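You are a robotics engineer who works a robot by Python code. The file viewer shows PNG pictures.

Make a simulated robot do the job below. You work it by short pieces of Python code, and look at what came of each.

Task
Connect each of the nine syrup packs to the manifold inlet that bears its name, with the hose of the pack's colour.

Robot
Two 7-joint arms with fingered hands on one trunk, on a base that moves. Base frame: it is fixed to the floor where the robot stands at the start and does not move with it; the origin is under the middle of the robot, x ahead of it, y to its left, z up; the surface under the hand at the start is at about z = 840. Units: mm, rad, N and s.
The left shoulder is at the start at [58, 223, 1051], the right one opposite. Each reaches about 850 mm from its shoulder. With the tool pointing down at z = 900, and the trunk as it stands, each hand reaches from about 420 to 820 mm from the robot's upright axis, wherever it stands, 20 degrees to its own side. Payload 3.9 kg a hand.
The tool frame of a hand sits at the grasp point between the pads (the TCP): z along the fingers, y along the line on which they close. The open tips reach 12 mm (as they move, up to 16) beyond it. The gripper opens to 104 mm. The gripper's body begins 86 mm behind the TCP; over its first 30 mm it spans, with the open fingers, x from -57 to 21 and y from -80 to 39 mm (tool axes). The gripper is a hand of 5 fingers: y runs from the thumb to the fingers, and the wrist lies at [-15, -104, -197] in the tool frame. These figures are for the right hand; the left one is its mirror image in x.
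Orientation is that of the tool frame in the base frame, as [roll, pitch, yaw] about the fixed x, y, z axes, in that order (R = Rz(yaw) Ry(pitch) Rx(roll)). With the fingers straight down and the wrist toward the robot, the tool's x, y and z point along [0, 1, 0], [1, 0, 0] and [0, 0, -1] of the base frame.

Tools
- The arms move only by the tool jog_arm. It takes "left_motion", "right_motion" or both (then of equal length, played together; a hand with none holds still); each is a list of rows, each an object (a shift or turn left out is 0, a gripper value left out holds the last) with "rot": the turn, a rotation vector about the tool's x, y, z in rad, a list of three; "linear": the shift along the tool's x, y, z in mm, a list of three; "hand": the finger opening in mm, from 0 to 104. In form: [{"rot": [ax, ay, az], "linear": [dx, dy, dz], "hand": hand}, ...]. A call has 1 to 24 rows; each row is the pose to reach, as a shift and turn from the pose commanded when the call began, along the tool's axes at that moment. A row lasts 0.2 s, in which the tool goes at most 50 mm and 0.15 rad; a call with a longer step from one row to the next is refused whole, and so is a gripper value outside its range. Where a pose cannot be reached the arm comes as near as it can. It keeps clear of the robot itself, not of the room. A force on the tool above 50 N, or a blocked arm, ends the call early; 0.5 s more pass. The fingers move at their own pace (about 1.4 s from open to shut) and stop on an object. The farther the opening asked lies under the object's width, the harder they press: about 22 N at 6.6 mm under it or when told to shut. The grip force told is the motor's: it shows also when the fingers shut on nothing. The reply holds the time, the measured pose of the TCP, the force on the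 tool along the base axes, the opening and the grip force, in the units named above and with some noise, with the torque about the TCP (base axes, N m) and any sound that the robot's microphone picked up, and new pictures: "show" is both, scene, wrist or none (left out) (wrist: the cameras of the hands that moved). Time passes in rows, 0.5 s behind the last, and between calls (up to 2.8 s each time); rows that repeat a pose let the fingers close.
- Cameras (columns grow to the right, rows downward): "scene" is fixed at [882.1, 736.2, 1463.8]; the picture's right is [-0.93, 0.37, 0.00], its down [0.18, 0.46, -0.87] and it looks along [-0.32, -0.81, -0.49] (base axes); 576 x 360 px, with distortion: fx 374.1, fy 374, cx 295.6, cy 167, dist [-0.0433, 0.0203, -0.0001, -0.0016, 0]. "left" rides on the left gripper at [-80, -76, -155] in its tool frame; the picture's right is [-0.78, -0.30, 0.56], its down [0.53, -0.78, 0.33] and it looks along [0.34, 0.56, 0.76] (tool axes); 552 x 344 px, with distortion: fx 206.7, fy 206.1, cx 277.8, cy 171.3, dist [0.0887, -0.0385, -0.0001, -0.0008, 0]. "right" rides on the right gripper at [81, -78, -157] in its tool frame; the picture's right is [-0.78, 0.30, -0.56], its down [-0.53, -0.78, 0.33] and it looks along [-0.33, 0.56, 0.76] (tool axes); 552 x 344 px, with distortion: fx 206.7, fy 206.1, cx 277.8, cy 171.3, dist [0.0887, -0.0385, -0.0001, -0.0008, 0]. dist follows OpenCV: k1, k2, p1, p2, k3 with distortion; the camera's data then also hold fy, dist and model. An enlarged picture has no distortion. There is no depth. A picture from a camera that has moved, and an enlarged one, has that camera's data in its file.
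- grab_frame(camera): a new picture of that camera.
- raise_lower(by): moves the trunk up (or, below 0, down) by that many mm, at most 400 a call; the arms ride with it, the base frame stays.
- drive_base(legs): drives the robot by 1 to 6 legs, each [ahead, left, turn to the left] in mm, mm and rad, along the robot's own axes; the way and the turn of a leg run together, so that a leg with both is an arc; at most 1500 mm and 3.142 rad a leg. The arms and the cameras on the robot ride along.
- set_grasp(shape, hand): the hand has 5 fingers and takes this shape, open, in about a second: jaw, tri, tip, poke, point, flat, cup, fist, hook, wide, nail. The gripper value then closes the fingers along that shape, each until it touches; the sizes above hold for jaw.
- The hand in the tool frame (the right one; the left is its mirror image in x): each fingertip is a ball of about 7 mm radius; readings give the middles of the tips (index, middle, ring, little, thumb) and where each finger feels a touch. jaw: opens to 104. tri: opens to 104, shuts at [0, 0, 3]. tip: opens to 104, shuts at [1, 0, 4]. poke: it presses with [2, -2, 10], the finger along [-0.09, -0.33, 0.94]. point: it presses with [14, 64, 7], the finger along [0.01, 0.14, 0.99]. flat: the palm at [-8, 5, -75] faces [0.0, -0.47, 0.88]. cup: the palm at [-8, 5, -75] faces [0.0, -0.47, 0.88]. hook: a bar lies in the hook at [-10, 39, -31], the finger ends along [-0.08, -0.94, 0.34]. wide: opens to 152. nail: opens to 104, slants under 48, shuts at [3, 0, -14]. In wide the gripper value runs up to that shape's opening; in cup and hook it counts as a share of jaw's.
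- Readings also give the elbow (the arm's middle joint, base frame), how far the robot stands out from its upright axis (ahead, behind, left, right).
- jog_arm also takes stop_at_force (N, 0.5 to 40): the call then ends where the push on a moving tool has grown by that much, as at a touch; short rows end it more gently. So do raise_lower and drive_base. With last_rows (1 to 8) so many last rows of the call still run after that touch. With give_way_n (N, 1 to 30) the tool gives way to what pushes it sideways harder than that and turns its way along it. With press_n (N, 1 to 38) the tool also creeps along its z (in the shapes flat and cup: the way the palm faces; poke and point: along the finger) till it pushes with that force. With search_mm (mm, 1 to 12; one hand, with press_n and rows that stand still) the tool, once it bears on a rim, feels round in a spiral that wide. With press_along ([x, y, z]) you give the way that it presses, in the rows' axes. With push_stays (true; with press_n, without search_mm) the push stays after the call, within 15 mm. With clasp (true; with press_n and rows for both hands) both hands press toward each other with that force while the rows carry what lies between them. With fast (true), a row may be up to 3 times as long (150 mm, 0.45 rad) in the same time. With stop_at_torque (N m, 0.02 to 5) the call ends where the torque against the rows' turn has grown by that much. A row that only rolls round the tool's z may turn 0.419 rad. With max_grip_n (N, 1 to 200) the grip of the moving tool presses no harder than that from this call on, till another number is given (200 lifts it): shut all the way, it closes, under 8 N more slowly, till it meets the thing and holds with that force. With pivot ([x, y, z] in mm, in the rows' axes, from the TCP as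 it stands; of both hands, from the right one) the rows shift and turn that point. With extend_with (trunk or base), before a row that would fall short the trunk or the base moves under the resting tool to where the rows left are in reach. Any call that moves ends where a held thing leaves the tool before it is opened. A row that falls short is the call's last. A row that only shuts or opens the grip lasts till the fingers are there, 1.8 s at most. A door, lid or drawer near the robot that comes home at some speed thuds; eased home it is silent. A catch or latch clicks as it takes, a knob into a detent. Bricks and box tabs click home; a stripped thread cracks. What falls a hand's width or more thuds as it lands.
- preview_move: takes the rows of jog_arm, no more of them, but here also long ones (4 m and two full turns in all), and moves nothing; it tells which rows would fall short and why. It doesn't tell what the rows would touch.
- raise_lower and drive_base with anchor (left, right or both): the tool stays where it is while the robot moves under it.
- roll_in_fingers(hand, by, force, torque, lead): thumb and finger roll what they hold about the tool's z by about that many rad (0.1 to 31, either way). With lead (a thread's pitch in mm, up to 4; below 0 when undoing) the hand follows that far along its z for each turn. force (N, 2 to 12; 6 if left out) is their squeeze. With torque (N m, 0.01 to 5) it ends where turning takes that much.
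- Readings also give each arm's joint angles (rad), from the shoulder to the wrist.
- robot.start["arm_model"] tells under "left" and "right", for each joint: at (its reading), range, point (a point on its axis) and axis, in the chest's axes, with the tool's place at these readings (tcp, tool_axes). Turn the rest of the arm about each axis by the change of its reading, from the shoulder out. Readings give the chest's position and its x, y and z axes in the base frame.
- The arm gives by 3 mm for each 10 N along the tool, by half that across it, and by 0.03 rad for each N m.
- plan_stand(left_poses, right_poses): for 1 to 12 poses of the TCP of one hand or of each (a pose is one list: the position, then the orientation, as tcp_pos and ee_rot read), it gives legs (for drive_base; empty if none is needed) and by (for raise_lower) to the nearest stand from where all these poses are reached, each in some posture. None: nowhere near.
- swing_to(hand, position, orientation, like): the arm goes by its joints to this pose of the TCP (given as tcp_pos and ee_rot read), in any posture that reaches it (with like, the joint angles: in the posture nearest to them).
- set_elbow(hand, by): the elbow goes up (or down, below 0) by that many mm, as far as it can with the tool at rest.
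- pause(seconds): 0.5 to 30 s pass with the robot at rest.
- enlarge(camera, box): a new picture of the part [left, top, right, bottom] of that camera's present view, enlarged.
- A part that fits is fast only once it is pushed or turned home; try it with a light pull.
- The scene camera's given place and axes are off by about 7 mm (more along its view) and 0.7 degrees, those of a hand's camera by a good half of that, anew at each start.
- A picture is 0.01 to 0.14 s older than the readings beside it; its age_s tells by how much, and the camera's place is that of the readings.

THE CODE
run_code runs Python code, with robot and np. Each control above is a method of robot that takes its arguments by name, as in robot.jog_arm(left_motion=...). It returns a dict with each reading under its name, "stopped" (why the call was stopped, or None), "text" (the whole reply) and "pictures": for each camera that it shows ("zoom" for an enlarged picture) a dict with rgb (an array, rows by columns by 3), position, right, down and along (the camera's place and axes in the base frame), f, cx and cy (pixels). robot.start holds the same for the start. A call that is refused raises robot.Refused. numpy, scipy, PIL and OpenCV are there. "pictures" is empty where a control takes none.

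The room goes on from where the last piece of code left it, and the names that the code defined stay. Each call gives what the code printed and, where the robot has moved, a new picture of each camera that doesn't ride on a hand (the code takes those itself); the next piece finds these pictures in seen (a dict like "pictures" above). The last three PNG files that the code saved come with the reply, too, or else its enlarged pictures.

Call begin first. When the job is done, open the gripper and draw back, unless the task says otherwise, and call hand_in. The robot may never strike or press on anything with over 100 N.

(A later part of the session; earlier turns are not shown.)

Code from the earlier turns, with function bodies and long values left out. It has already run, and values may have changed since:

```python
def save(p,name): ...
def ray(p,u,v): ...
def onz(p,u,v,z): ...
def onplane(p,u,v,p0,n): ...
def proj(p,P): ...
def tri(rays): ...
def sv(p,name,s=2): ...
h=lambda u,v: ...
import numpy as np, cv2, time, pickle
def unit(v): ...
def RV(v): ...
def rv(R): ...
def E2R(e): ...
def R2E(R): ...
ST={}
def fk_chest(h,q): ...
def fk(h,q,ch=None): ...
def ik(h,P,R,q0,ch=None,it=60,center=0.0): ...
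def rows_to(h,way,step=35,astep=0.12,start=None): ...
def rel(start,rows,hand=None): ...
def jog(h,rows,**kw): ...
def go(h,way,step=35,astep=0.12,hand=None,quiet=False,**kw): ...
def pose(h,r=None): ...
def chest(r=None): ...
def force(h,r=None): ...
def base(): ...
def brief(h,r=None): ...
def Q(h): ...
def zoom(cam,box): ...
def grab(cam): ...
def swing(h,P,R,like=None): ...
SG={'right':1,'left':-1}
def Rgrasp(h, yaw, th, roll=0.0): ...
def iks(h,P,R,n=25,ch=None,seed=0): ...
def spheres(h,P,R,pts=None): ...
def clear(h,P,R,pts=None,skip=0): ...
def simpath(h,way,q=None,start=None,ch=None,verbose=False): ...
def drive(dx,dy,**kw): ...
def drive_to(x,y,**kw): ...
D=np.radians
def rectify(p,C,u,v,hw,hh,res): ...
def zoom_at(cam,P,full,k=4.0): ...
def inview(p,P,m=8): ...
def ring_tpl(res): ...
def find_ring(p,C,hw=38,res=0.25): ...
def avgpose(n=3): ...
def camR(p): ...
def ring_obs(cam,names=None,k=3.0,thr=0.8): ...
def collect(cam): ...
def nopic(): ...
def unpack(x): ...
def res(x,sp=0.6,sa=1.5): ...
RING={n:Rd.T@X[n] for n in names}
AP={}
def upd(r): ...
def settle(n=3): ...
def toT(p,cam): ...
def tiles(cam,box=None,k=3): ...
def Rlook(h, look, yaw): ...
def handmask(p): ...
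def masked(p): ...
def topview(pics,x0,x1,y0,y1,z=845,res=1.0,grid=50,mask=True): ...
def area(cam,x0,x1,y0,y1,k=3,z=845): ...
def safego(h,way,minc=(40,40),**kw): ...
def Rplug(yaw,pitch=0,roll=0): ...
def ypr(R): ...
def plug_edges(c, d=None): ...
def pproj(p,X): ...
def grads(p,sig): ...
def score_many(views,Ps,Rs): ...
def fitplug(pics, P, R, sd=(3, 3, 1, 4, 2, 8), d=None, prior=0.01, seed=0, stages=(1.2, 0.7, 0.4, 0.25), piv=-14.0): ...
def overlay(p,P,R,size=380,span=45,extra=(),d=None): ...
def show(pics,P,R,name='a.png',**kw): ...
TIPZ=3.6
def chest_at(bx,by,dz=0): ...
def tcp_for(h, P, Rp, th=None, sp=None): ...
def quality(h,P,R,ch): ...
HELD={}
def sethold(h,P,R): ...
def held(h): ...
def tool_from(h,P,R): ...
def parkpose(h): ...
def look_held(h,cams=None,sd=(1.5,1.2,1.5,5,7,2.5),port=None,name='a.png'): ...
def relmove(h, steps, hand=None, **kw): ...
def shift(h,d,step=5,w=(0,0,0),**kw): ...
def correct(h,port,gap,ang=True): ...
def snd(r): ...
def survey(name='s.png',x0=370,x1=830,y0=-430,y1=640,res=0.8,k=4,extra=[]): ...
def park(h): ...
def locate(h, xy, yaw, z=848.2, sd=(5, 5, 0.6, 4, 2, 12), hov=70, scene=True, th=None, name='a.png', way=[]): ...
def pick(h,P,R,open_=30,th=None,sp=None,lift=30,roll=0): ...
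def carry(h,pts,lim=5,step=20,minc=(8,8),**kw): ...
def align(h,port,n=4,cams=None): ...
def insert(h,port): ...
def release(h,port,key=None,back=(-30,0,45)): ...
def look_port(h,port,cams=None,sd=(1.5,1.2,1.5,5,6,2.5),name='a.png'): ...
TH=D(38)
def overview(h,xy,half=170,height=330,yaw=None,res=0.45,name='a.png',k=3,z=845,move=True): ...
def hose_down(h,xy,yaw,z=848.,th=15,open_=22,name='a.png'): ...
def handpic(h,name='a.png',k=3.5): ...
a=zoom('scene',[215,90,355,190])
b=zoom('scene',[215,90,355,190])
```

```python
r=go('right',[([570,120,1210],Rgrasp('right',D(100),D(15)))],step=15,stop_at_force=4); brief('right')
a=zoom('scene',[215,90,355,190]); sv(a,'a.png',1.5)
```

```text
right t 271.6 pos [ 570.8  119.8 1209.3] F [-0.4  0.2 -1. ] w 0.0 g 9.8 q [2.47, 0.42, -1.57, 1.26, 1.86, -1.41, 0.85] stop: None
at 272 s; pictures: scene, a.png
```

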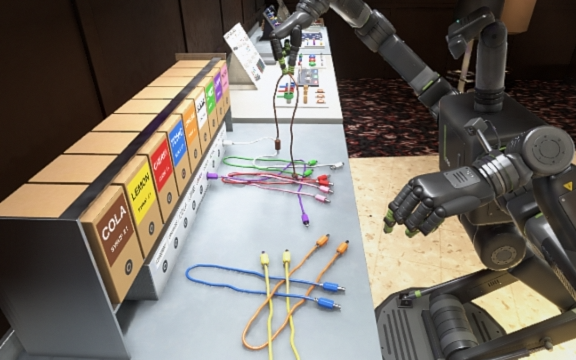

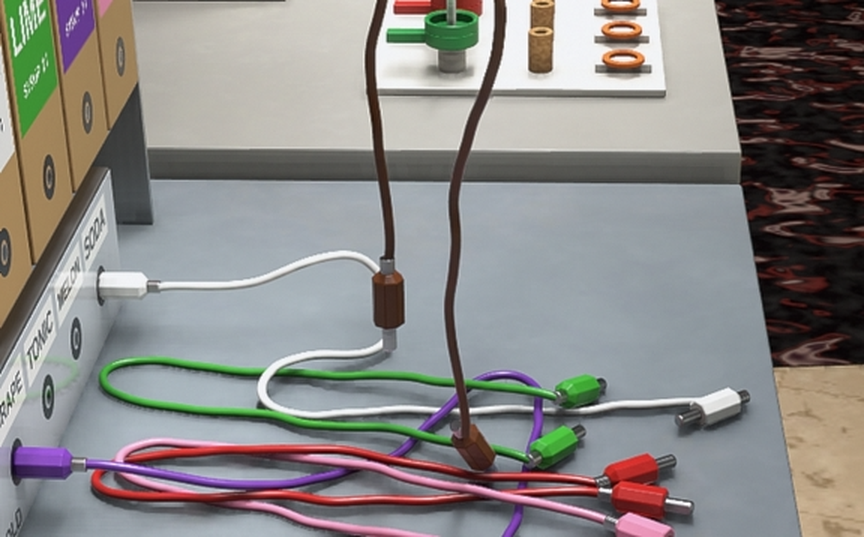

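```python
Rh=Rgrasp('right',D(95),D(15))
r=go('right',[([570,110,1265],Rh)],step=15,stop_at_force=4); brief('right')
r=drive_to(45,330,anchor='right'); print(base(),r['stopped']); brief('right')
way=[([690,160,1255],Rh)]
print(simpath('right',way+[([690,170,1215],Rh),([690,270,1080],Rh),([680,390,890],Rh)]))
r=safego('right',way,step=12); upd(robot.pause(seconds=2)); brief('right')
a=zoom('scene',[190,90,370,250]); sv(a,'a.png',1.3)
```

```text
right t 277.8 pos [ 568.4  109.1 1265.8] F [-1.1 -0.  -0.3] w 0.0 g 10.0 q [2.55, 0.34, -1.57, 1.07, 1.87, -1.51, 0.83] stop: None
[ 42.276 328.318  -0.001] None
right t 282.2 pos [ 568.7  107.4 1267.2] F [ 0.1 -0.1 -0.9] w 0.0 g 10.4 q [2.58, 0.69, -1.56, 1.16, 1.88, -1.62, 0.59] stop: None
(array([ 1.7  ,  0.215, -1.415,  1.325,  1.046, -1.17 ,  1.164]), 0.0, 0.33, array([37, 59]))
right t 287.8 pos [ 690.2  160.8 1253.7] F [ 0.4  0.8 -0.8] w 0.0 g 22.5 q [2.42, 0.23, -1.54, 0.42, 1.8, -1.56, 0.28] stop: None
at 288 s; pictures: scene, a.png
```

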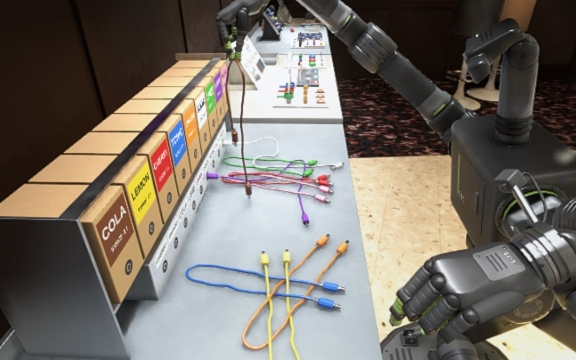

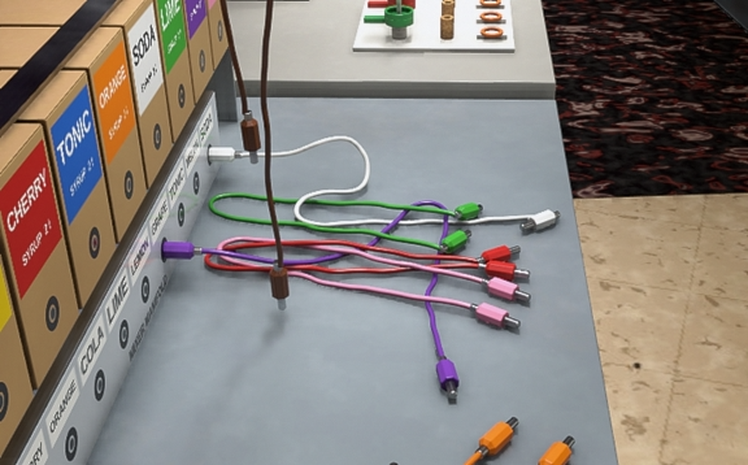

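```python
r=safego('right',[([690,175,1215],Rh),([695,270,1090],Rh),([695,340,1000],Rh),([690,400,890],Rh)],minc=(20,20),step=14); brief('right')
jog('right',[{'hand':30}]); upd(robot.pause(seconds=0.5))
r=shift('right',[-10,0,110],15); park('right'); v=survey()
```

```text
right t 299.2 pos [688.5 400.2 891.3] F [-0.5  1.2 -0.5] w 0.0 g 9.7 q [1.96, 0.16, -1.84, 1.26, 1.36, -0.89, 1.26] stop: None
at 308 s; pictures: scene, s.png
```

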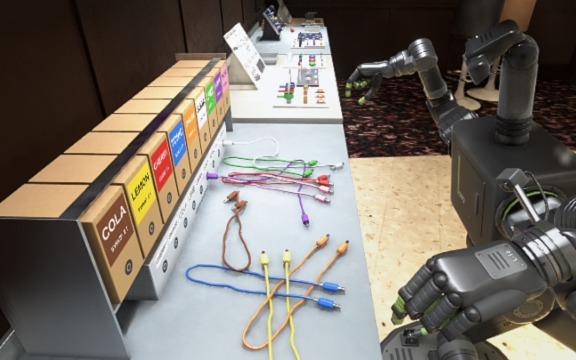

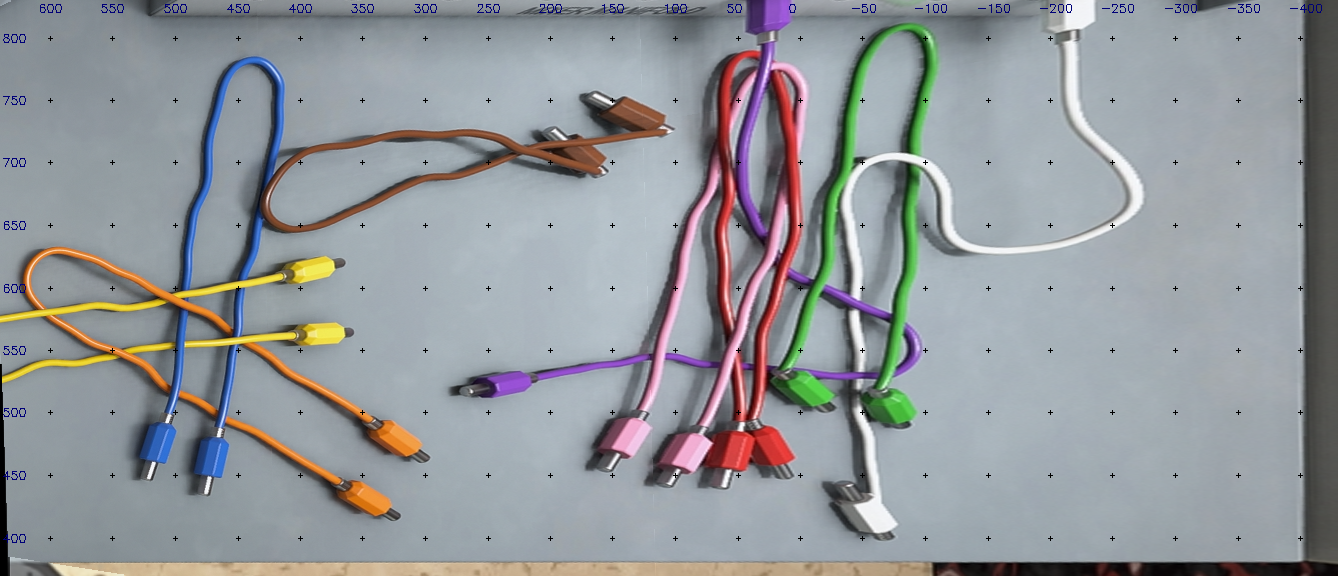

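```python
r=drive_to(45,430); print(base(),r['stopped'])
P,R,sc,pics=locate('right',[740,138],65)
sv(topview(pics[:1],680,800,70,220,z=848,res=0.25,grid=25,mask=False),'b.png',1)
```

```text
[ 47.836 426.552  -0.001] None
plug [744.4 153.4 847.4] [61.2 -2.1  0.3] [0.11, 0.38]
at 314 s; pictures: scene, a.png, b.png
```

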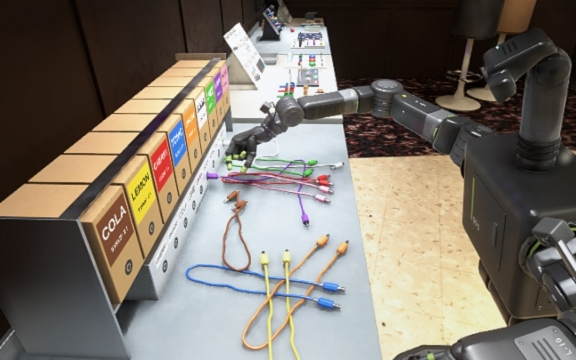

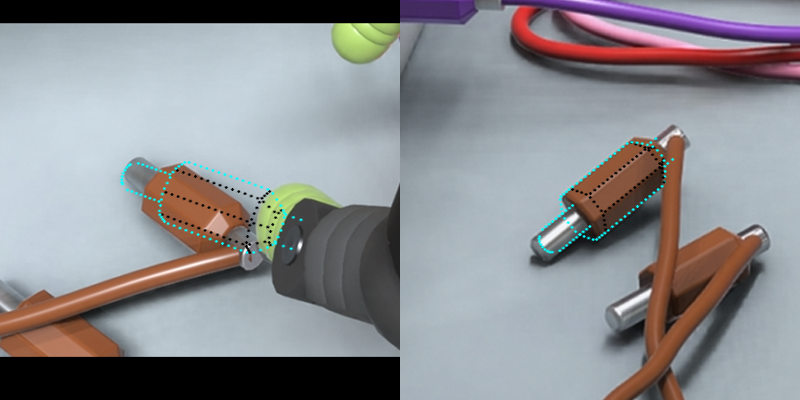

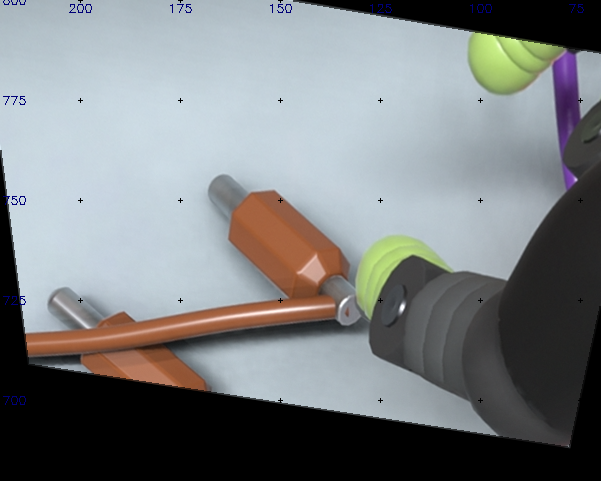

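```python
def fitbest(pics,P,R,sd,n=3,**kw):
    out=[fitplug(pics,P,R,sd=sd,seed=i,stages=(2.0,1.2,0.7,0.4,0.25),**kw) for i in range(n)]
    return max(out,key=lambda o:sum(o[2]))
P,R,sc=fitbest(pics,[746,158,850],Rplug(D(55),D(-17)),(5,5,4,12,10,10)); print(P,ypr(R),sc); show(pics,P,R,size=400,span=50)
```

```text
[744.669 155.925 848.123] [ 44.431 -17.922  -5.717] [0.41, 0.41]
at 314 s; pictures: a.png
```

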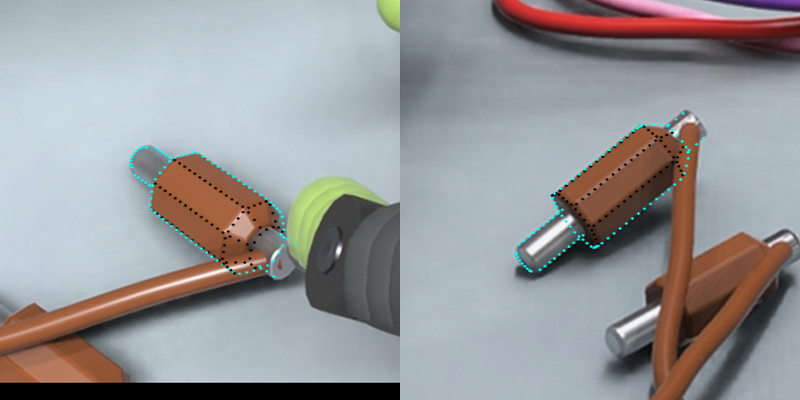

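```python
def parkpose(h):
    b=base(); s=SG[h]
    if h=='left': return np.array([b[0]+320,b[1]+400,1180.]),Rgrasp(h,D(s*70),D(15),D(-s*30))
    return np.array([b[0]+340,b[1]-s*400,1100.]),Rgrasp(h,D(s*70),D(10),D(-s*25))
park('left'); brief('left')
ok=pick('right',P,R,open_=23,sp=-14.5,lift=40); settle(1); _=handpic('right'); print(ok)
```

```text
left t 315.0 pos [ 367.2  827.3 1181. ] F [-0.3  0.2 -0.5] w 28.9 g 0.0 q [2.72, 1.68, -1.26, 2.27, 1.55, -1.7, 0.88] stop: None
 down [-1.  -0.1  0.9] [-0.5  0.3  1.5] None
 grip 5.4 21.9 [[-0.4, 7.6, 4.2], None, None, None, [0.1, -8.0, 2.6]]
False
at 322 s; pictures: scene, a.png
```

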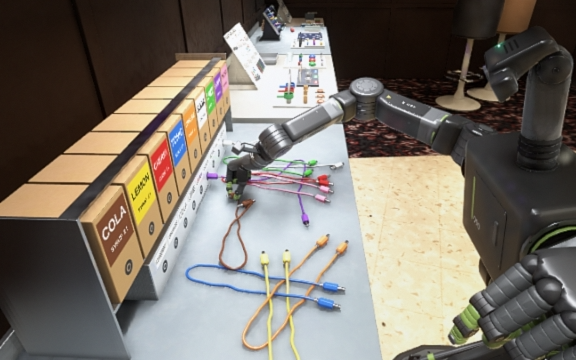

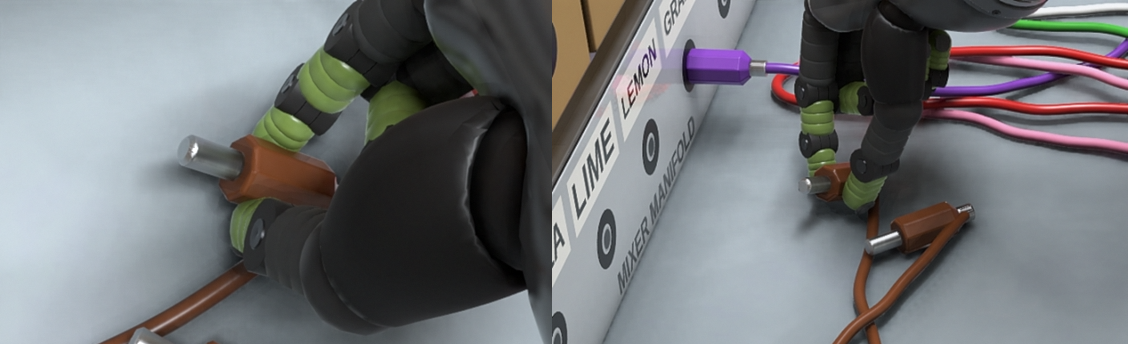

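```python
def relook(h,P,R,sd=(6,6,3,12,10,15),name='a.png',scene=True,n=3):
    settle(2); pics=[zoom_at(h,P-8*R[:,0],grab(h),4.2)]+([zoom_at('scene',P-8*R[:,0],grab('scene'),7)] if scene else [])
    P,R,sc=fitbest(pics,P,R,sd,n); print('plug',P.round(1),ypr(R).round(1),sc); show(pics,P,R,name,size=400,span=60); return P,R,sc,pics
jog('right',[{'hand':26}]); upd(robot.pause(seconds=0.5))
r=shift('right',[0,0,30],6); r=shift('right',[-25,-25,40],12)
P,R,sc,pics=relook('right',np.array([744,156,848.]),Rplug(D(44),D(-5)))
```

```text
plug [742.5 154.9 847.3] [42.2  0.4  1.6] [0.39, 0.36]
at 328 s; pictures: scene, a.png
```

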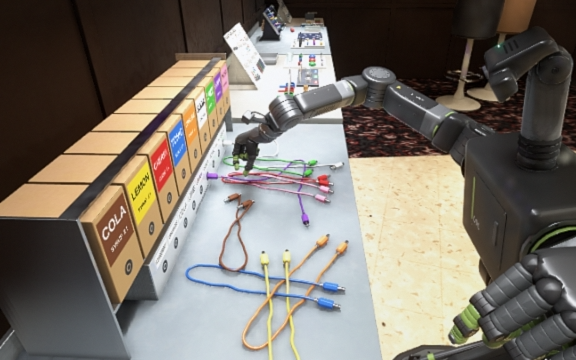

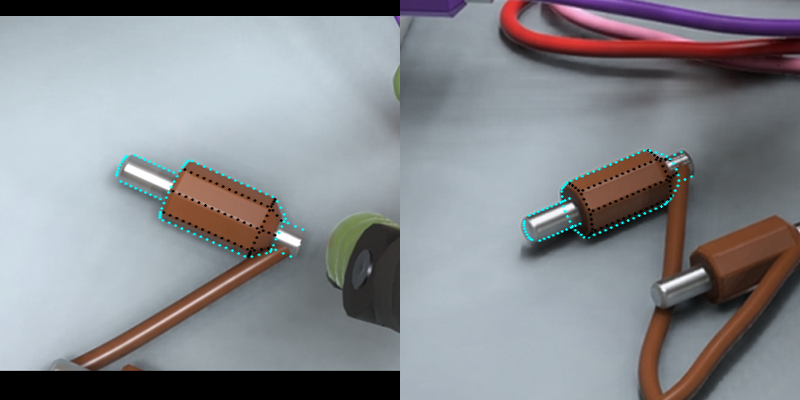

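```python
ok=pick('right',P,R,open_=22,sp=-13,lift=40); settle(1); _=handpic('right'); print(ok)
```

```text
down [-1.4 -0.6  1.9] [ 0.5 -0.2  1.3] None
 grip 7.9 22.0 [[0.9, 7.7, 3.7], None, None, None, [0.3, -11.0, 4.3]]
False
at 335 s; pictures: scene, a.png
```

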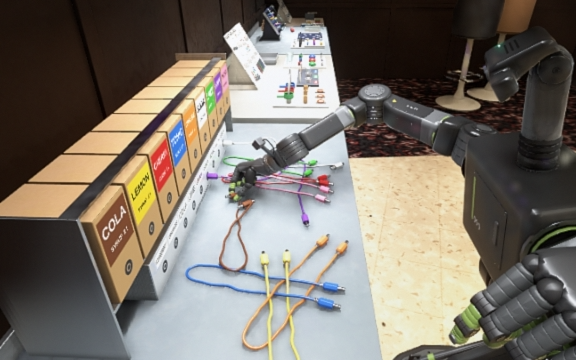

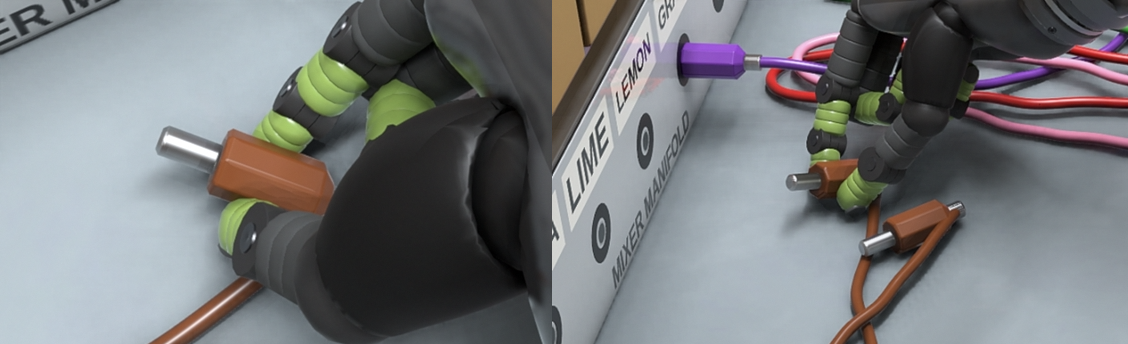

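```python
P,R,sc,pics=relook('right',P+[0,0,6],Rplug(D(42),D(18)),sd=(3,3,3,12,8,6),name='b.png')
sethold('right',P,R); print(HELD['right'][0])
r=shift('right',[0,0,25],6); brief('right')
ok=carry('right',[(745,165,875,-8,15),(745,165,856,-8,15)],lim=3,minc=(-10,10)); settle(1); _=handpic('right')
```

```text
plug [738.5 154.9 856.7] [45.4 20.3  1.1] [0.34, 0.26]
[14.813 -2.224  4.409]
right t 337.2 pos [732.1 144.4 875.1] F [0.5 0.4 0.3] w 8.2 g 9.4 q [1.89, 0.92, -1.88, 1.63, 0.81, -0.88, 2.14] stop: None
right t 340.6 pos [729.9 165.4 852.5] F [ 0.2 -0.1  0.8] w 8.2 g 9.6 q [1.8, 0.42, -1.82, 1.25, 0.91, -1.73, 2.8] stop: None
at 341 s; pictures: scene, b.png, a.png
```

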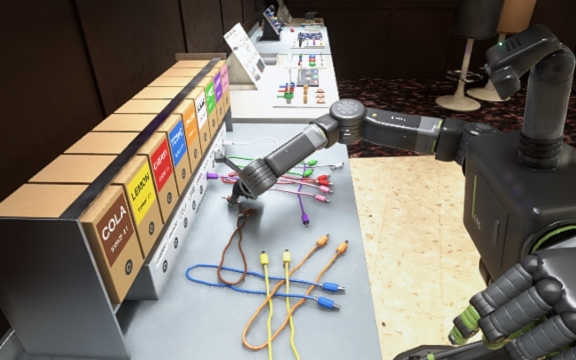

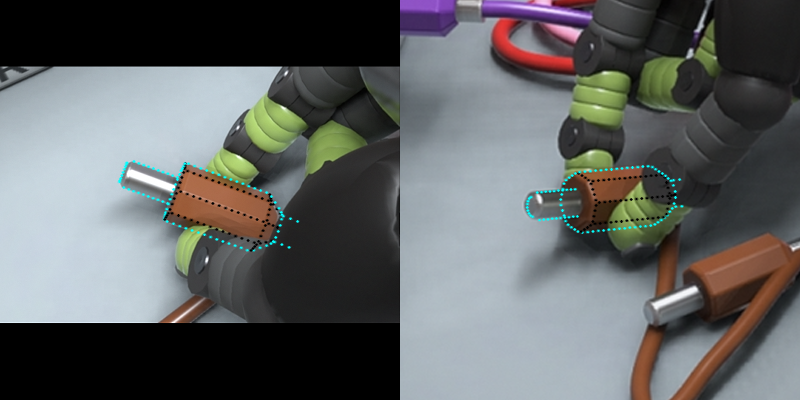

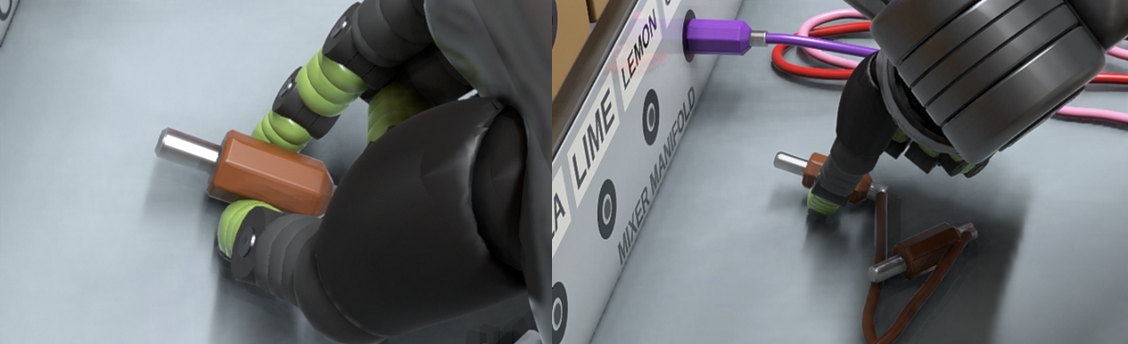

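```python
jog('right',[{'hand':26}]); upd(robot.pause(seconds=0.5))
r=shift('right',[0,0,25],6); r=shift('right',[-15,0,35],12)
P,R,sc,pics=relook('right',np.array([745,165,848.]),Rplug(D(-8),0),sd=(5,5,1,8,4,12),name='b.png')
if min(sc)>0.25 or sc[0]>0.35:
    ok=pick('right',P,R,open_=24,lift=40); settle(1); _=handpic('right'); print(ok)
```

```text
plug [747.8 163.2 847.4] [-8.9  0.3  0.4] [0.32, 0.39]
 down [-0.3 -0.2  1.8] [0.2 0.3 1.5] None
 grip 12.0 9.4 [[1.4, 7.8, 4.2], None, None, None, [1.3, -10.0, 3.5]]
 lifted [ 0.3 -0.3 -0.1] 11.7 10.1
True
at 354 s; pictures: scene, b.png, a.png
```

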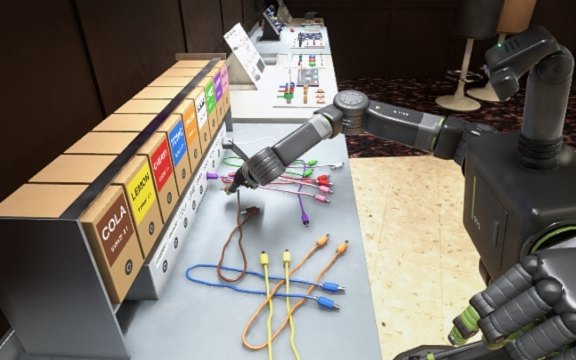

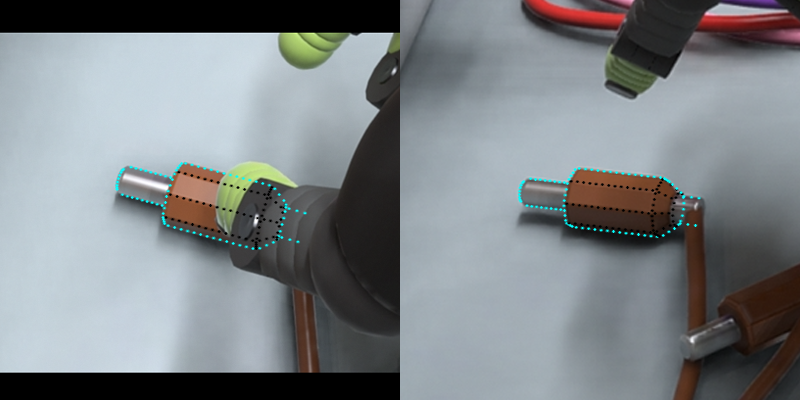

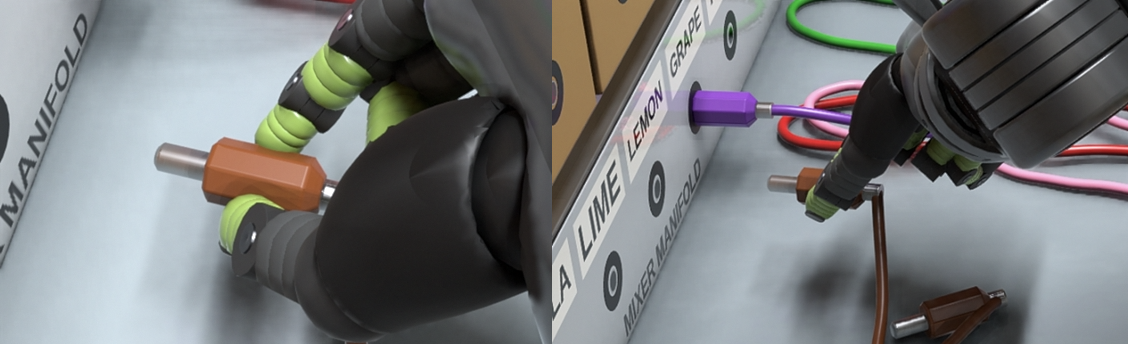

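```python
port=RING['m_cola']
ok=carry('right',[(750,160,980,0)])
r=drive_to(40,620); print(base(),r['stopped']); brief('right')
if carry('right',[(765,307,900,0),(789,port[1],port[2],0)]): print(align('right',port))
```

```text
right t 358.6 pos [731.9 159.1 984.4] F [-1.1 -0.  -0.6] w 11.9 g 9.4 q [2.04, 0.56, -1.78, 1.45, 0.94, -1.69, 2.61] stop: None
[ 43.338 621.254   0.002] None
right t 360.7 pos [723.8 354.2 984.7] F [-0.4  0.4 -0.7] w 12.7 g 10.2 q [2.04, 0.56, -1.78, 1.45, 0.94, -1.69, 2.61] stop: None
right t 366.3 pos [770.1 304.6 883. ] F [-0.2 -0.1 -0.4] w 11.9 g 9.7 q [1.85, 0.56, -1.83, 1.24, 0.81, -1.45, 2.61] stop: None
 tip-port [-14.6  -1.1  -1.4] ypr [ 1.  -0.9  1.2] [0.37, 0.28] [(0.9, 0.94), (0.0, 0.95)] tilt 38.7
 tip-port [-6.9  0.9  0. ] ypr [ 0.4 -0.7  0.7] [0.32, 0.28] [(0.5, 0.91), (0.1, 0.92)] tilt 39.2
 tip-port [-5.8 -0.9 -1. ] ypr [-0.6 -1.8  1.4] [0.33, 0.27] [(0.5, 0.94), (0.1, 0.91)] tilt 39.2
 tip-port [-6.3  0.4  0.3] ypr [-1.2 -3.2  0.6] [0.36, 0.28] [(0.7, 0.93), (0.1, 0.92)] tilt 39.2
True
at 371 s; pictures: scene, a.png
```

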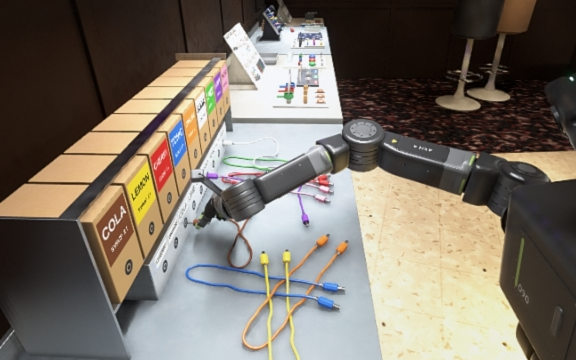

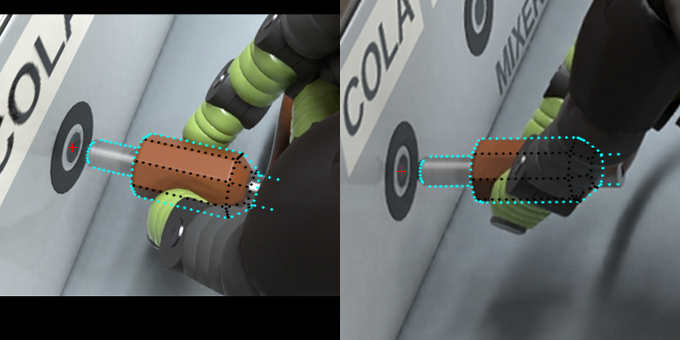

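```python
if insert('right',port): release('right',port,'m_cola'); park('right'); v=survey(res=0.9)
```

```text
entered 5.0 [-2.4 -0.2  0.5] []
 pushed 18.8 [-13.5  -0.7  -0.8] ['heard: snap']
 pull test [ 5.2 -1.9 -0.8] [-1.6  1.2 -0.3]
 seated [ 2.6 -1.4 -0.4] [ 1.9  1.  -5.2] [0.26, 0.36]
at 398 s; pictures: scene, b.png, s.png
```

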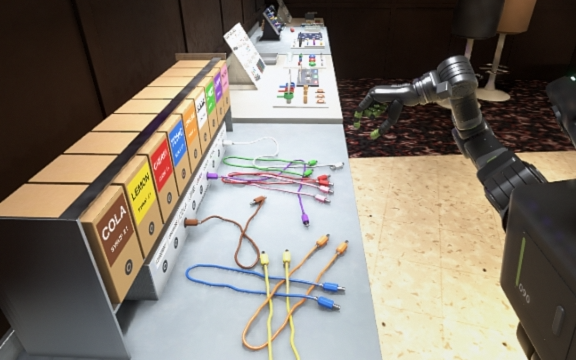

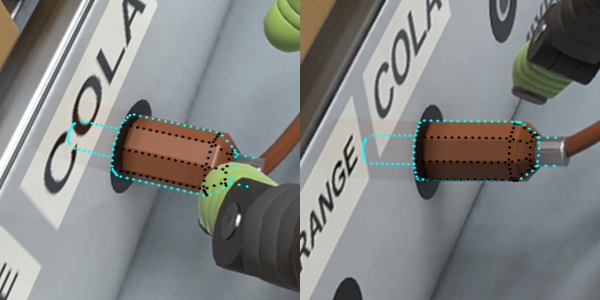

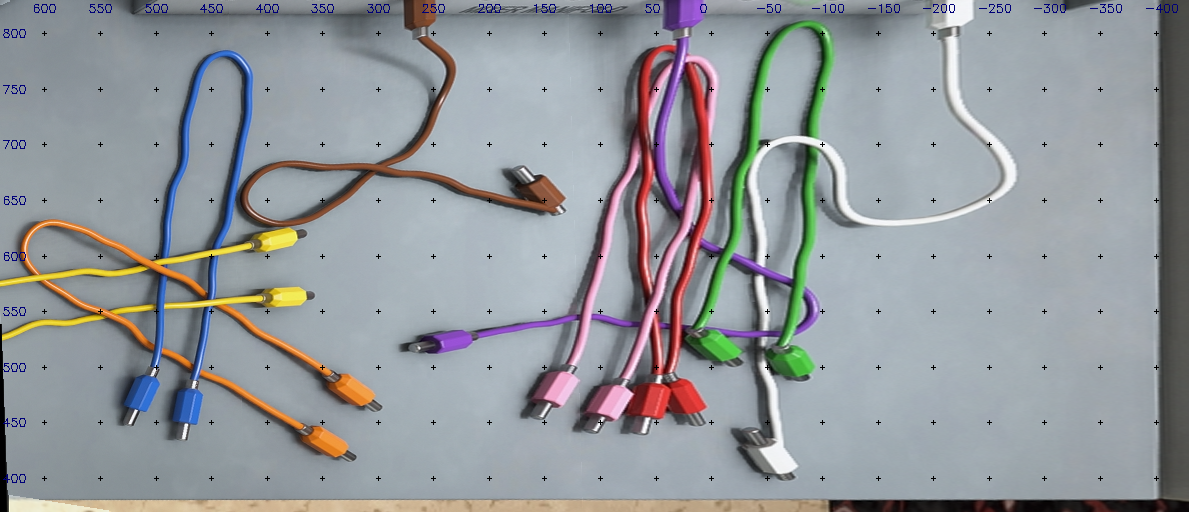

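```python
lib13=r'''
def fitbest(pics,P,R,sd,n=3,**kw):
    out=[fitplug(pics,P,R,sd=sd,seed=i,stages=(2.0,1.2,0.7,0.4,0.25),**kw) for i in range(n)]
    return max(out,key=lambda o:sum(o[2]))
def locate(h,xy,yaw,z=849,sd=(6,6,2.5,10,8,14),hov=85,scene=True,th=None,name='a.png',way=[],hyaw=None):
    Rp=Rplug(D(yaw)); P=np.r_[xy,z]+14*Rp[:,0]; pics=[]
    if scene: pics.append(zoom_at('scene',P-8*Rp[:,0],grab('scene'),7))
    Rh=Rp if hyaw is None else Rplug(D(hyaw))
    Pt,Rt=tcp_for(h,P,Rh,th); b=-50*Rh[:,0]
    safego(h,way+[(Pt+[0,0,hov+50]+b,Rt),(Pt+[0,0,hov]+b,Rt)],minc=(15,15),step=45,astep=0.14); settle(3)
    pics.insert(0,zoom_at(h,P-8*Rp[:,0],grab(h),4.5))
    P,R,sc=fitbest(pics,P,Rp,sd); print('plug',P.round(1),ypr(R).round(1),sc); show(pics,P,R,name,size=360,span=65)
    return P,R,sc,pics
def turn_plug(h,P,R,newyaw,flip=False,s=-3.,th=10,rear=None,open_=24,lift=12,via=None):
    # pinch near the shoulder, turn about the rear (or carry the rear to 'rear'), set down
    y0=ypr(R)[0]; a=Rplug(D(y0))[:,0]; G=P+s*R[:,0]; G[2]=max(G[2],848.3); hy=y0+(180 if flip else 0)
    Rt=Rgrasp(h,D(hy),D(th)); Pt=G-TIPZ*Rt[:,2]
    safego(h,[(Pt+[0,0,70],Rt),(Pt+[0,0,30],Rt)],minc=(10,5),step=45,astep=0.14,hand=open_); settle(2)
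    r=shift(h,Pt-AP[h][0],6,stop_at_force=4); jog(h,[{'hand':0}]); settle(1); print(' grip',ST[h+'_gripper_width'],(AP[h][0]-Pt).round(1))
    if ST[h+'_gripper_width']<2: return None
    L=40+s; r0=G-L*a; r0[2]=848.6; r1=r0 if rear is None else np.r_[rear,848.6]; way=[(Pt+[0,0,lift],Rt)]
    n=max(2,int(abs(newyaw-y0)/15))
    for t in np.arange(1,n+1)/n:
        dy=(newyaw-y0)*t; Rn=Rgrasp(h,D(hy+dy),D(th)); way.append((r0+(r1-r0)*t+L*Rplug(D(y0+dy))[:,0]-TIPZ*Rn[:,2]+[0,0,lift],Rn))
    q,w,m,cl=simpath(h,way); assert w<8 and cl[1]>3,(w,cl)
    r=go(h,way,step=20,astep=0.1,stop_at_force=5)
    r=shift(h,[0,0,-lift],4,stop_at_force=3); jog(h,[{'hand':open_+2}]); upd(robot.pause(seconds=0.5)); shift(h,[0,0,60],15)
    Rn=Rplug(D(newyaw)); return r1+40*Rn[:,0],Rn
'''
open('lib13.py','w').write(lib13); exec(lib13)
r=drive_to(30,380); print(base(),r['stopped'])
P,R,sc,pics=locate('right',[660,152],50,th=D(20))
for yw,fl in [(50,0),(0,0),(-45,0),(230,1),(135,1)]:
    print(yw,quality('right',np.array([665,150,852.]),Rgrasp('right',D(yw),D(10)),chest())[0])
```

```text
[ 28.453 381.358   0.007] None
plug [666.1 167.4 847.8] [44.7  1.8 -4.6] [0.36, 0.37]
50 0.566437662415207
0 0.24912256551707324
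-45 0.0
230 -1
135 0.8149076517998406
at 404 s; pictures: scene, a.png
```

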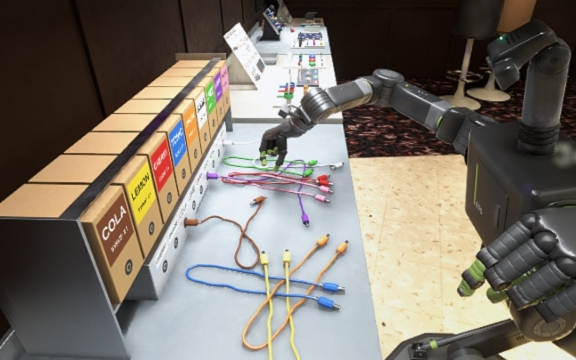

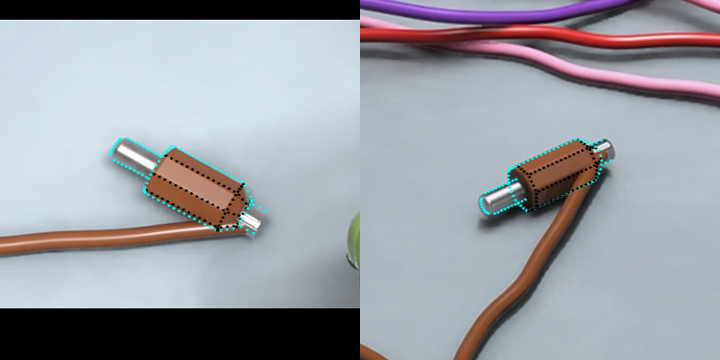

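```python
out=turn_plug('right',P,R,-20,s=9.5,th=15,open_=15,rear=[640,150])
P,R,sc,pics=relook('right',*out,name='a.png')
```

```text
grip 0.6 [-2.   0.6  0.6]
Traceback (most recent call last):
  File "code54", line 3, in <module>
    P,R,sc,pics=relook('right',*out,name='a.png')
                ~~~~~~^^^^^^^^^^^^^^^^^^^^^^^^^^^
TypeError: Value after * must be an iterable, not NoneType
at 411 s; pictures: scene
```

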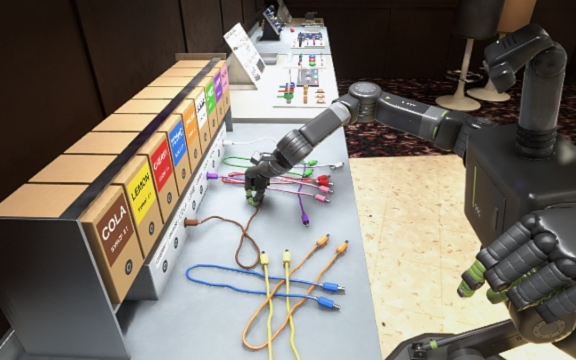

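```python
settle(1); brief('right'); print(ST.get('right_touch'),ST['right_fingertips']); _=handpic('right')
```

```text
right t 411.5 pos [670.1 173.9 852.4] F [0.3 0.3 2.1] w 0.6 g 22.1 q [1.87, 0.66, -1.78, 1.61, 0.97, -1.35, 1.94] stop: None
[[0.8, 4.2, 5.2], None, None, None, [0.5, -3.1, 4.2]] [[1.9, 8.4, 3.6], [-8.1, -2.2, -58.5], [-24.4, -4.9, -64.6], [-36.5, -5.5, -70.8], [0.5, -7.1, 3.4]]
at 412 s; pictures: scene, a.png
```

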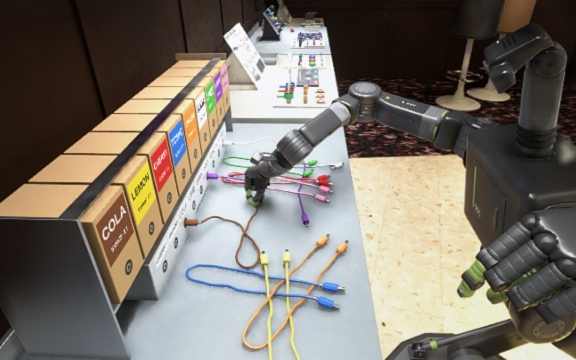

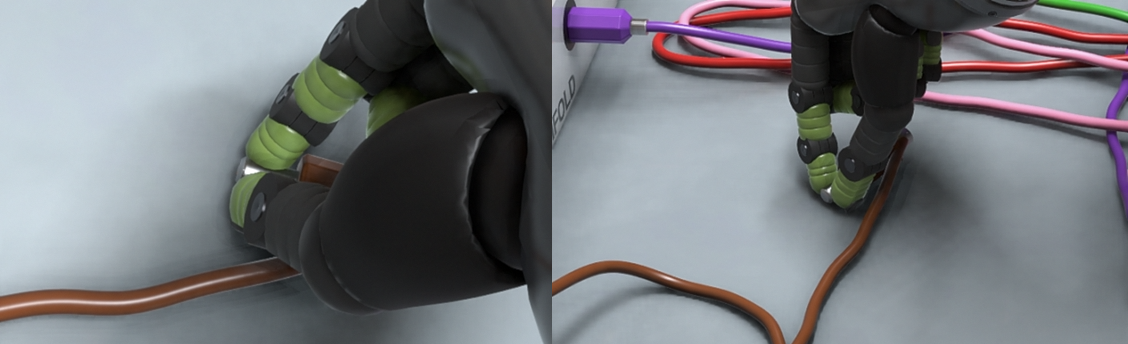

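```python
lib14=r'''
def turn_held(h,P,R,newyaw,flip=False,s=-3.,th=10,rear=None,open_=24,lift=10):
    y0=ypr(R)[0]; a=Rplug(D(y0))[:,0]; G=P+s*R[:,0]; G[2]=max(G[2],848.3); hy=y0+(180 if flip else 0)
    Rt=Rgrasp(h,D(hy),D(th)); Pt=G-TIPZ*Rt[:,2]
    L=40+s; r0=G-L*a; r0[2]=848.6; r1=r0 if rear is None else np.r_[rear,848.6]; way=[(Pt+[0,0,lift],Rt)]
    n=max(2,int(abs(newyaw-y0)/15))
    for t in np.arange(1,n+1)/n:
        dy=(newyaw-y0)*t; Rn=Rgrasp(h,D(hy+dy),D(th)); way.append((r0+(r1-r0)*t+L*Rplug(D(y0+dy))[:,0]-TIPZ*Rn[:,2]+[0,0,lift],Rn))
    q,w,m,cl=simpath(h,way); assert w<8 and cl[1]>3,(w,cl)
    r=go(h,way,step=20,astep=0.1,stop_at_force=5)
    r=shift(h,[0,0,-lift],4,stop_at_force=3); jog(h,[{'hand':open_+2}]); upd(robot.pause(seconds=0.5)); shift(h,[0,0,60],15)
    Rn=Rplug(D(newyaw)); return r1+40*Rn[:,0],Rn
def turn_plug(h,P,R,newyaw,flip=False,s=-3.,th=10,rear=None,open_=24,lift=10):
    y0=ypr(R)[0]; G=P+s*R[:,0]; G[2]=max(G[2],848.3); hy=y0+(180 if flip else 0)
    Rt=Rgrasp(h,D(hy),D(th)); Pt=G-TIPZ*Rt[:,2]
    safego(h,[(Pt+[0,0,70],Rt),(Pt+[0,0,30],Rt)],minc=(10,5),step=45,astep=0.14,hand=open_); settle(2)
    r=shift(h,Pt-AP[h][0],6,stop_at_force=4); jog(h,[{'hand':0}]); settle(1); t=ST.get(h+'_touch'); print(' grip',ST[h+'_gripper_width'],(AP[h][0]-Pt).round(1),t)
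    assert t and t[0] and t[4]
    return turn_held(h,P,R,newyaw,flip,s,th,rear,open_,lift)
'''
open('lib14.py','w').write(lib14); exec(lib14)
out=turn_held('right',P,R,-20,s=9.5,th=15,open_=15,rear=[640,150])
shift('right',[-40,0,20],20)
P,R,sc,pics=relook('right',*out,name='a.png')
```

```text
plug [675.  152.  848.8] [21.2  0.2 17.4] [0.32, 0.34]
at 422 s; pictures: scene, a.png
```

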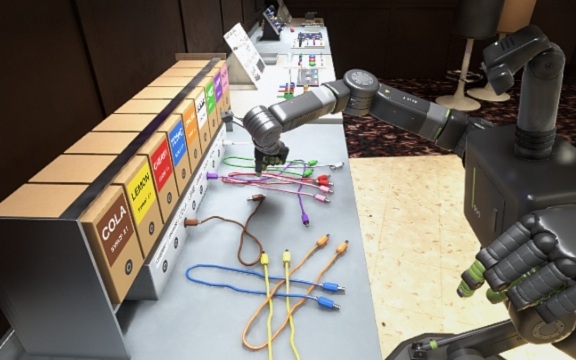

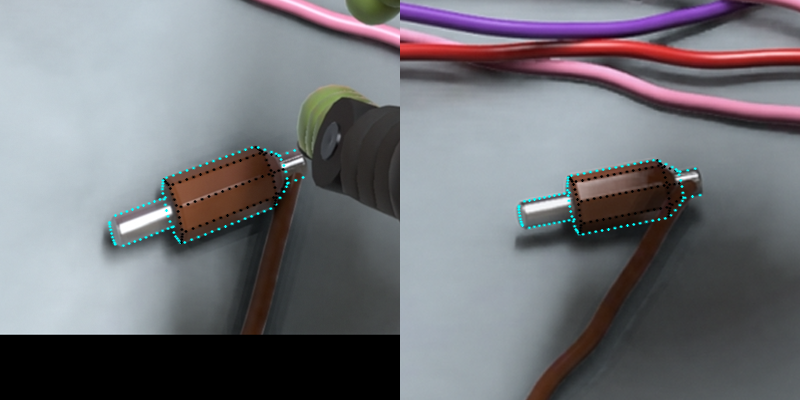

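```python
out=turn_plug('right',P,R,-25,s=-6,th=18,open_=24)
shift('right',[-40,0,20],20)
P,R,sc,pics=relook('right',*out,name='a.png')
print([ (by,round(quality('left',*tcp_for('left',P,Rplug(D(ypr(R)[0]))),chest_at(30,by))[0],2)) for by in (50,0,-50,-100,-150,-200,-250)])
```

```text
grip 10.5 [ 0.3 -1.5  0.5] [[1.3, 6.9, 3.2], None, None, None, [-0.3, -8.7, 2.7]]
plug [672.9 142.5 846.9] [14.7 -3.2 -8.1] [0.28, 0.35]
[(50, -1), (0, 0.0), (-50, 0.0), (-100, 0.0), (-150, 0.0), (-200, 0.01), (-250, 0.06)]
at 437 s; pictures: scene, a.png
```

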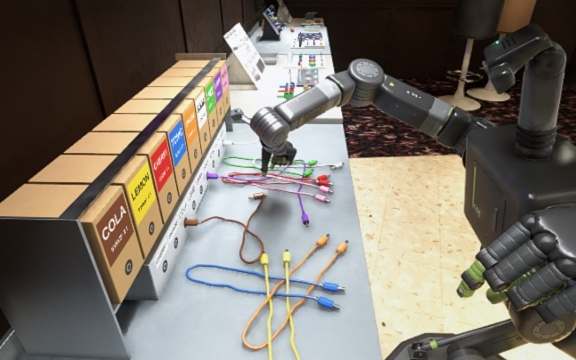

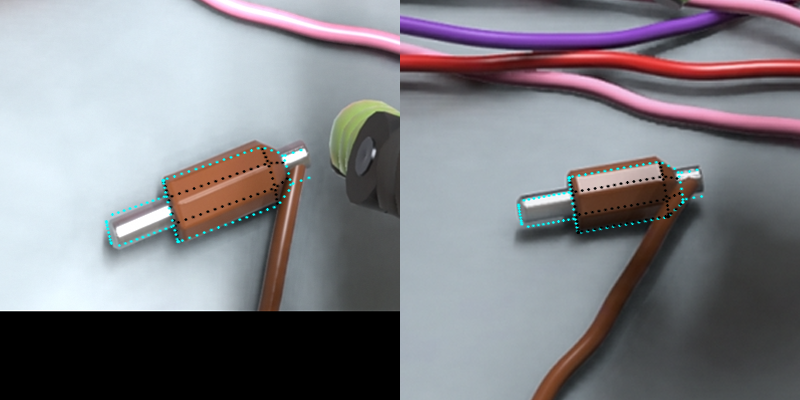

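```python
lib15=r'''
def cage_regrip(h,P,R,newyaw,s=-6.,th=18,open_=24,dxy=(0,0)):
    y0=ypr(R)[0]; a=Rplug(D(y0))[:,0]; G=P+s*R[:,0]; G[2]=max(G[2],848.5)
    Rt=Rgrasp(h,D(y0),D(th)); Pt=G-TIPZ*Rt[:,2]
    safego(h,[(Pt+[0,0,70],Rt),(Pt+[0,0,30],Rt)],minc=(10,5),step=45,astep=0.14,hand=open_); settle(2)
    r=shift(h,Pt-AP[h][0],6,stop_at_force=4); jog(h,[{'hand':0}]); settle(1); t=ST.get(h+'_touch'); print(' grip',ST[h+'_gripper_width'],(AP[h][0]-Pt).round(1),t)
    assert t and t[0] and t[4]
    L=36+s; r0=G-L*a; r0[2]=848.6; r1=r0+np.r_[dxy,0]; way=[(Pt+[0,0,10],Rt)]; n=max(2,int(abs(newyaw-y0)/15))
    for t in np.arange(1,n+1)/n:
        y=y0+(newyaw-y0)*t; Rn=Rgrasp(h,D(y),D(th)); way.append((r0+(r1-r0)*t+L*Rplug(D(y))[:,0]-TIPZ*Rn[:,2]+[0,0,10],Rn))
    q,w,m,cl=simpath(h,way); assert w<8 and cl[1]>3,(w,cl)
    r=go(h,way,step=20,astep=0.1,stop_at_force=5); r=shift(h,[0,0,-10],4,stop_at_force=3)
    Rn=Rplug(D(newyaw)); return r1+36*Rn[:,0],Rn
def cage_finish(h,P,R):
    jog(h,[{'hand':19.5}]); settle(2)
    Pt,Rt=tcp_for(h,np.r_[P[:2],849.],Rplug(D(ypr(R)[0]))); tp,tR=AP[h]
    shift(h,Pt-tp,3,rv(Rt@tR.T),stop_at_force=4); jog(h,[{'hand':0}]); settle(2); print(' grip',ST[h+'_gripper_width'],ST.get(h+'_touch'))
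    sethold(h,P,R); shift(h,[0,0,30],8)
'''
open('lib15.py','w').write(lib15); exec(lib15)
P,R,sc,pics=relook('right',P+[0,0,1.5],Rplug(D(18)),sd=(3,3,1,14,3,5),name='b.png')
out=cage_regrip('right',P,R,-15); settle(1)
P,R,sc,pics=relook('right',*out,sd=(3,2,1.5,14,6,6),name='a.png')
```

```text
plug [673.6 142.9 848.5] [18.9 -0.3 17.7] [0.31, 0.38]
 grip 12.6 [-2.   1.6  0.5] [[1.0, 7.8, 3.1], None, None, None, [-0.6, -9.8, 4.4]]
plug [676.  121.5 848.4] [-11.6   0.6   7.3] [0.23, 0.2]
at 449 s; pictures: scene, b.png, a.png
```

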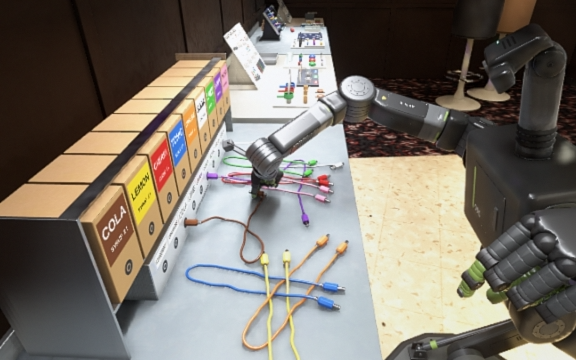

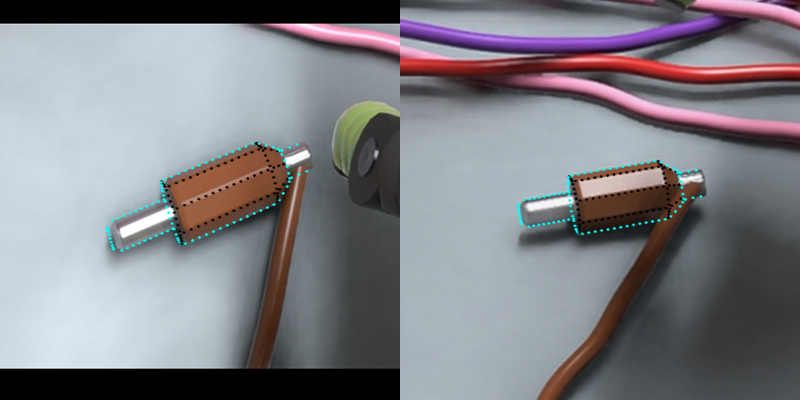

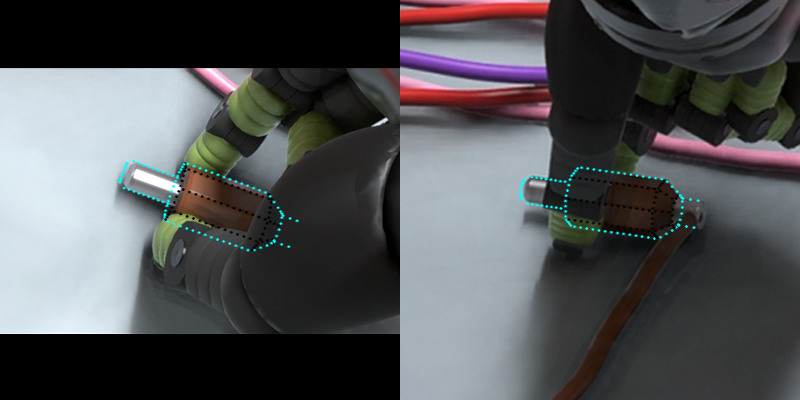

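```python
cage_finish('right',P,R); settle(2)
P,R,sc,pics=relook('right',*held('right'),sd=(3,2,2,14,8,5),name='a.png'); sethold('right',P,R); print(HELD['right'][0],np.degrees(rv(AP['right'][1].T@R@Rgrasp('right',0,TH))))
```

```text
grip 12.0 [[0.0, 8.9, 4.2], None, None, None, [1.6, -8.5, 3.3]]
plug [675.5 125.3 877.2] [-1.9  1.2 15.2] [0.38, 0.28]
[10.207 -1.833 10.405] [18.648  6.954 -0.401]
at 458 s; pictures: scene, a.png
```

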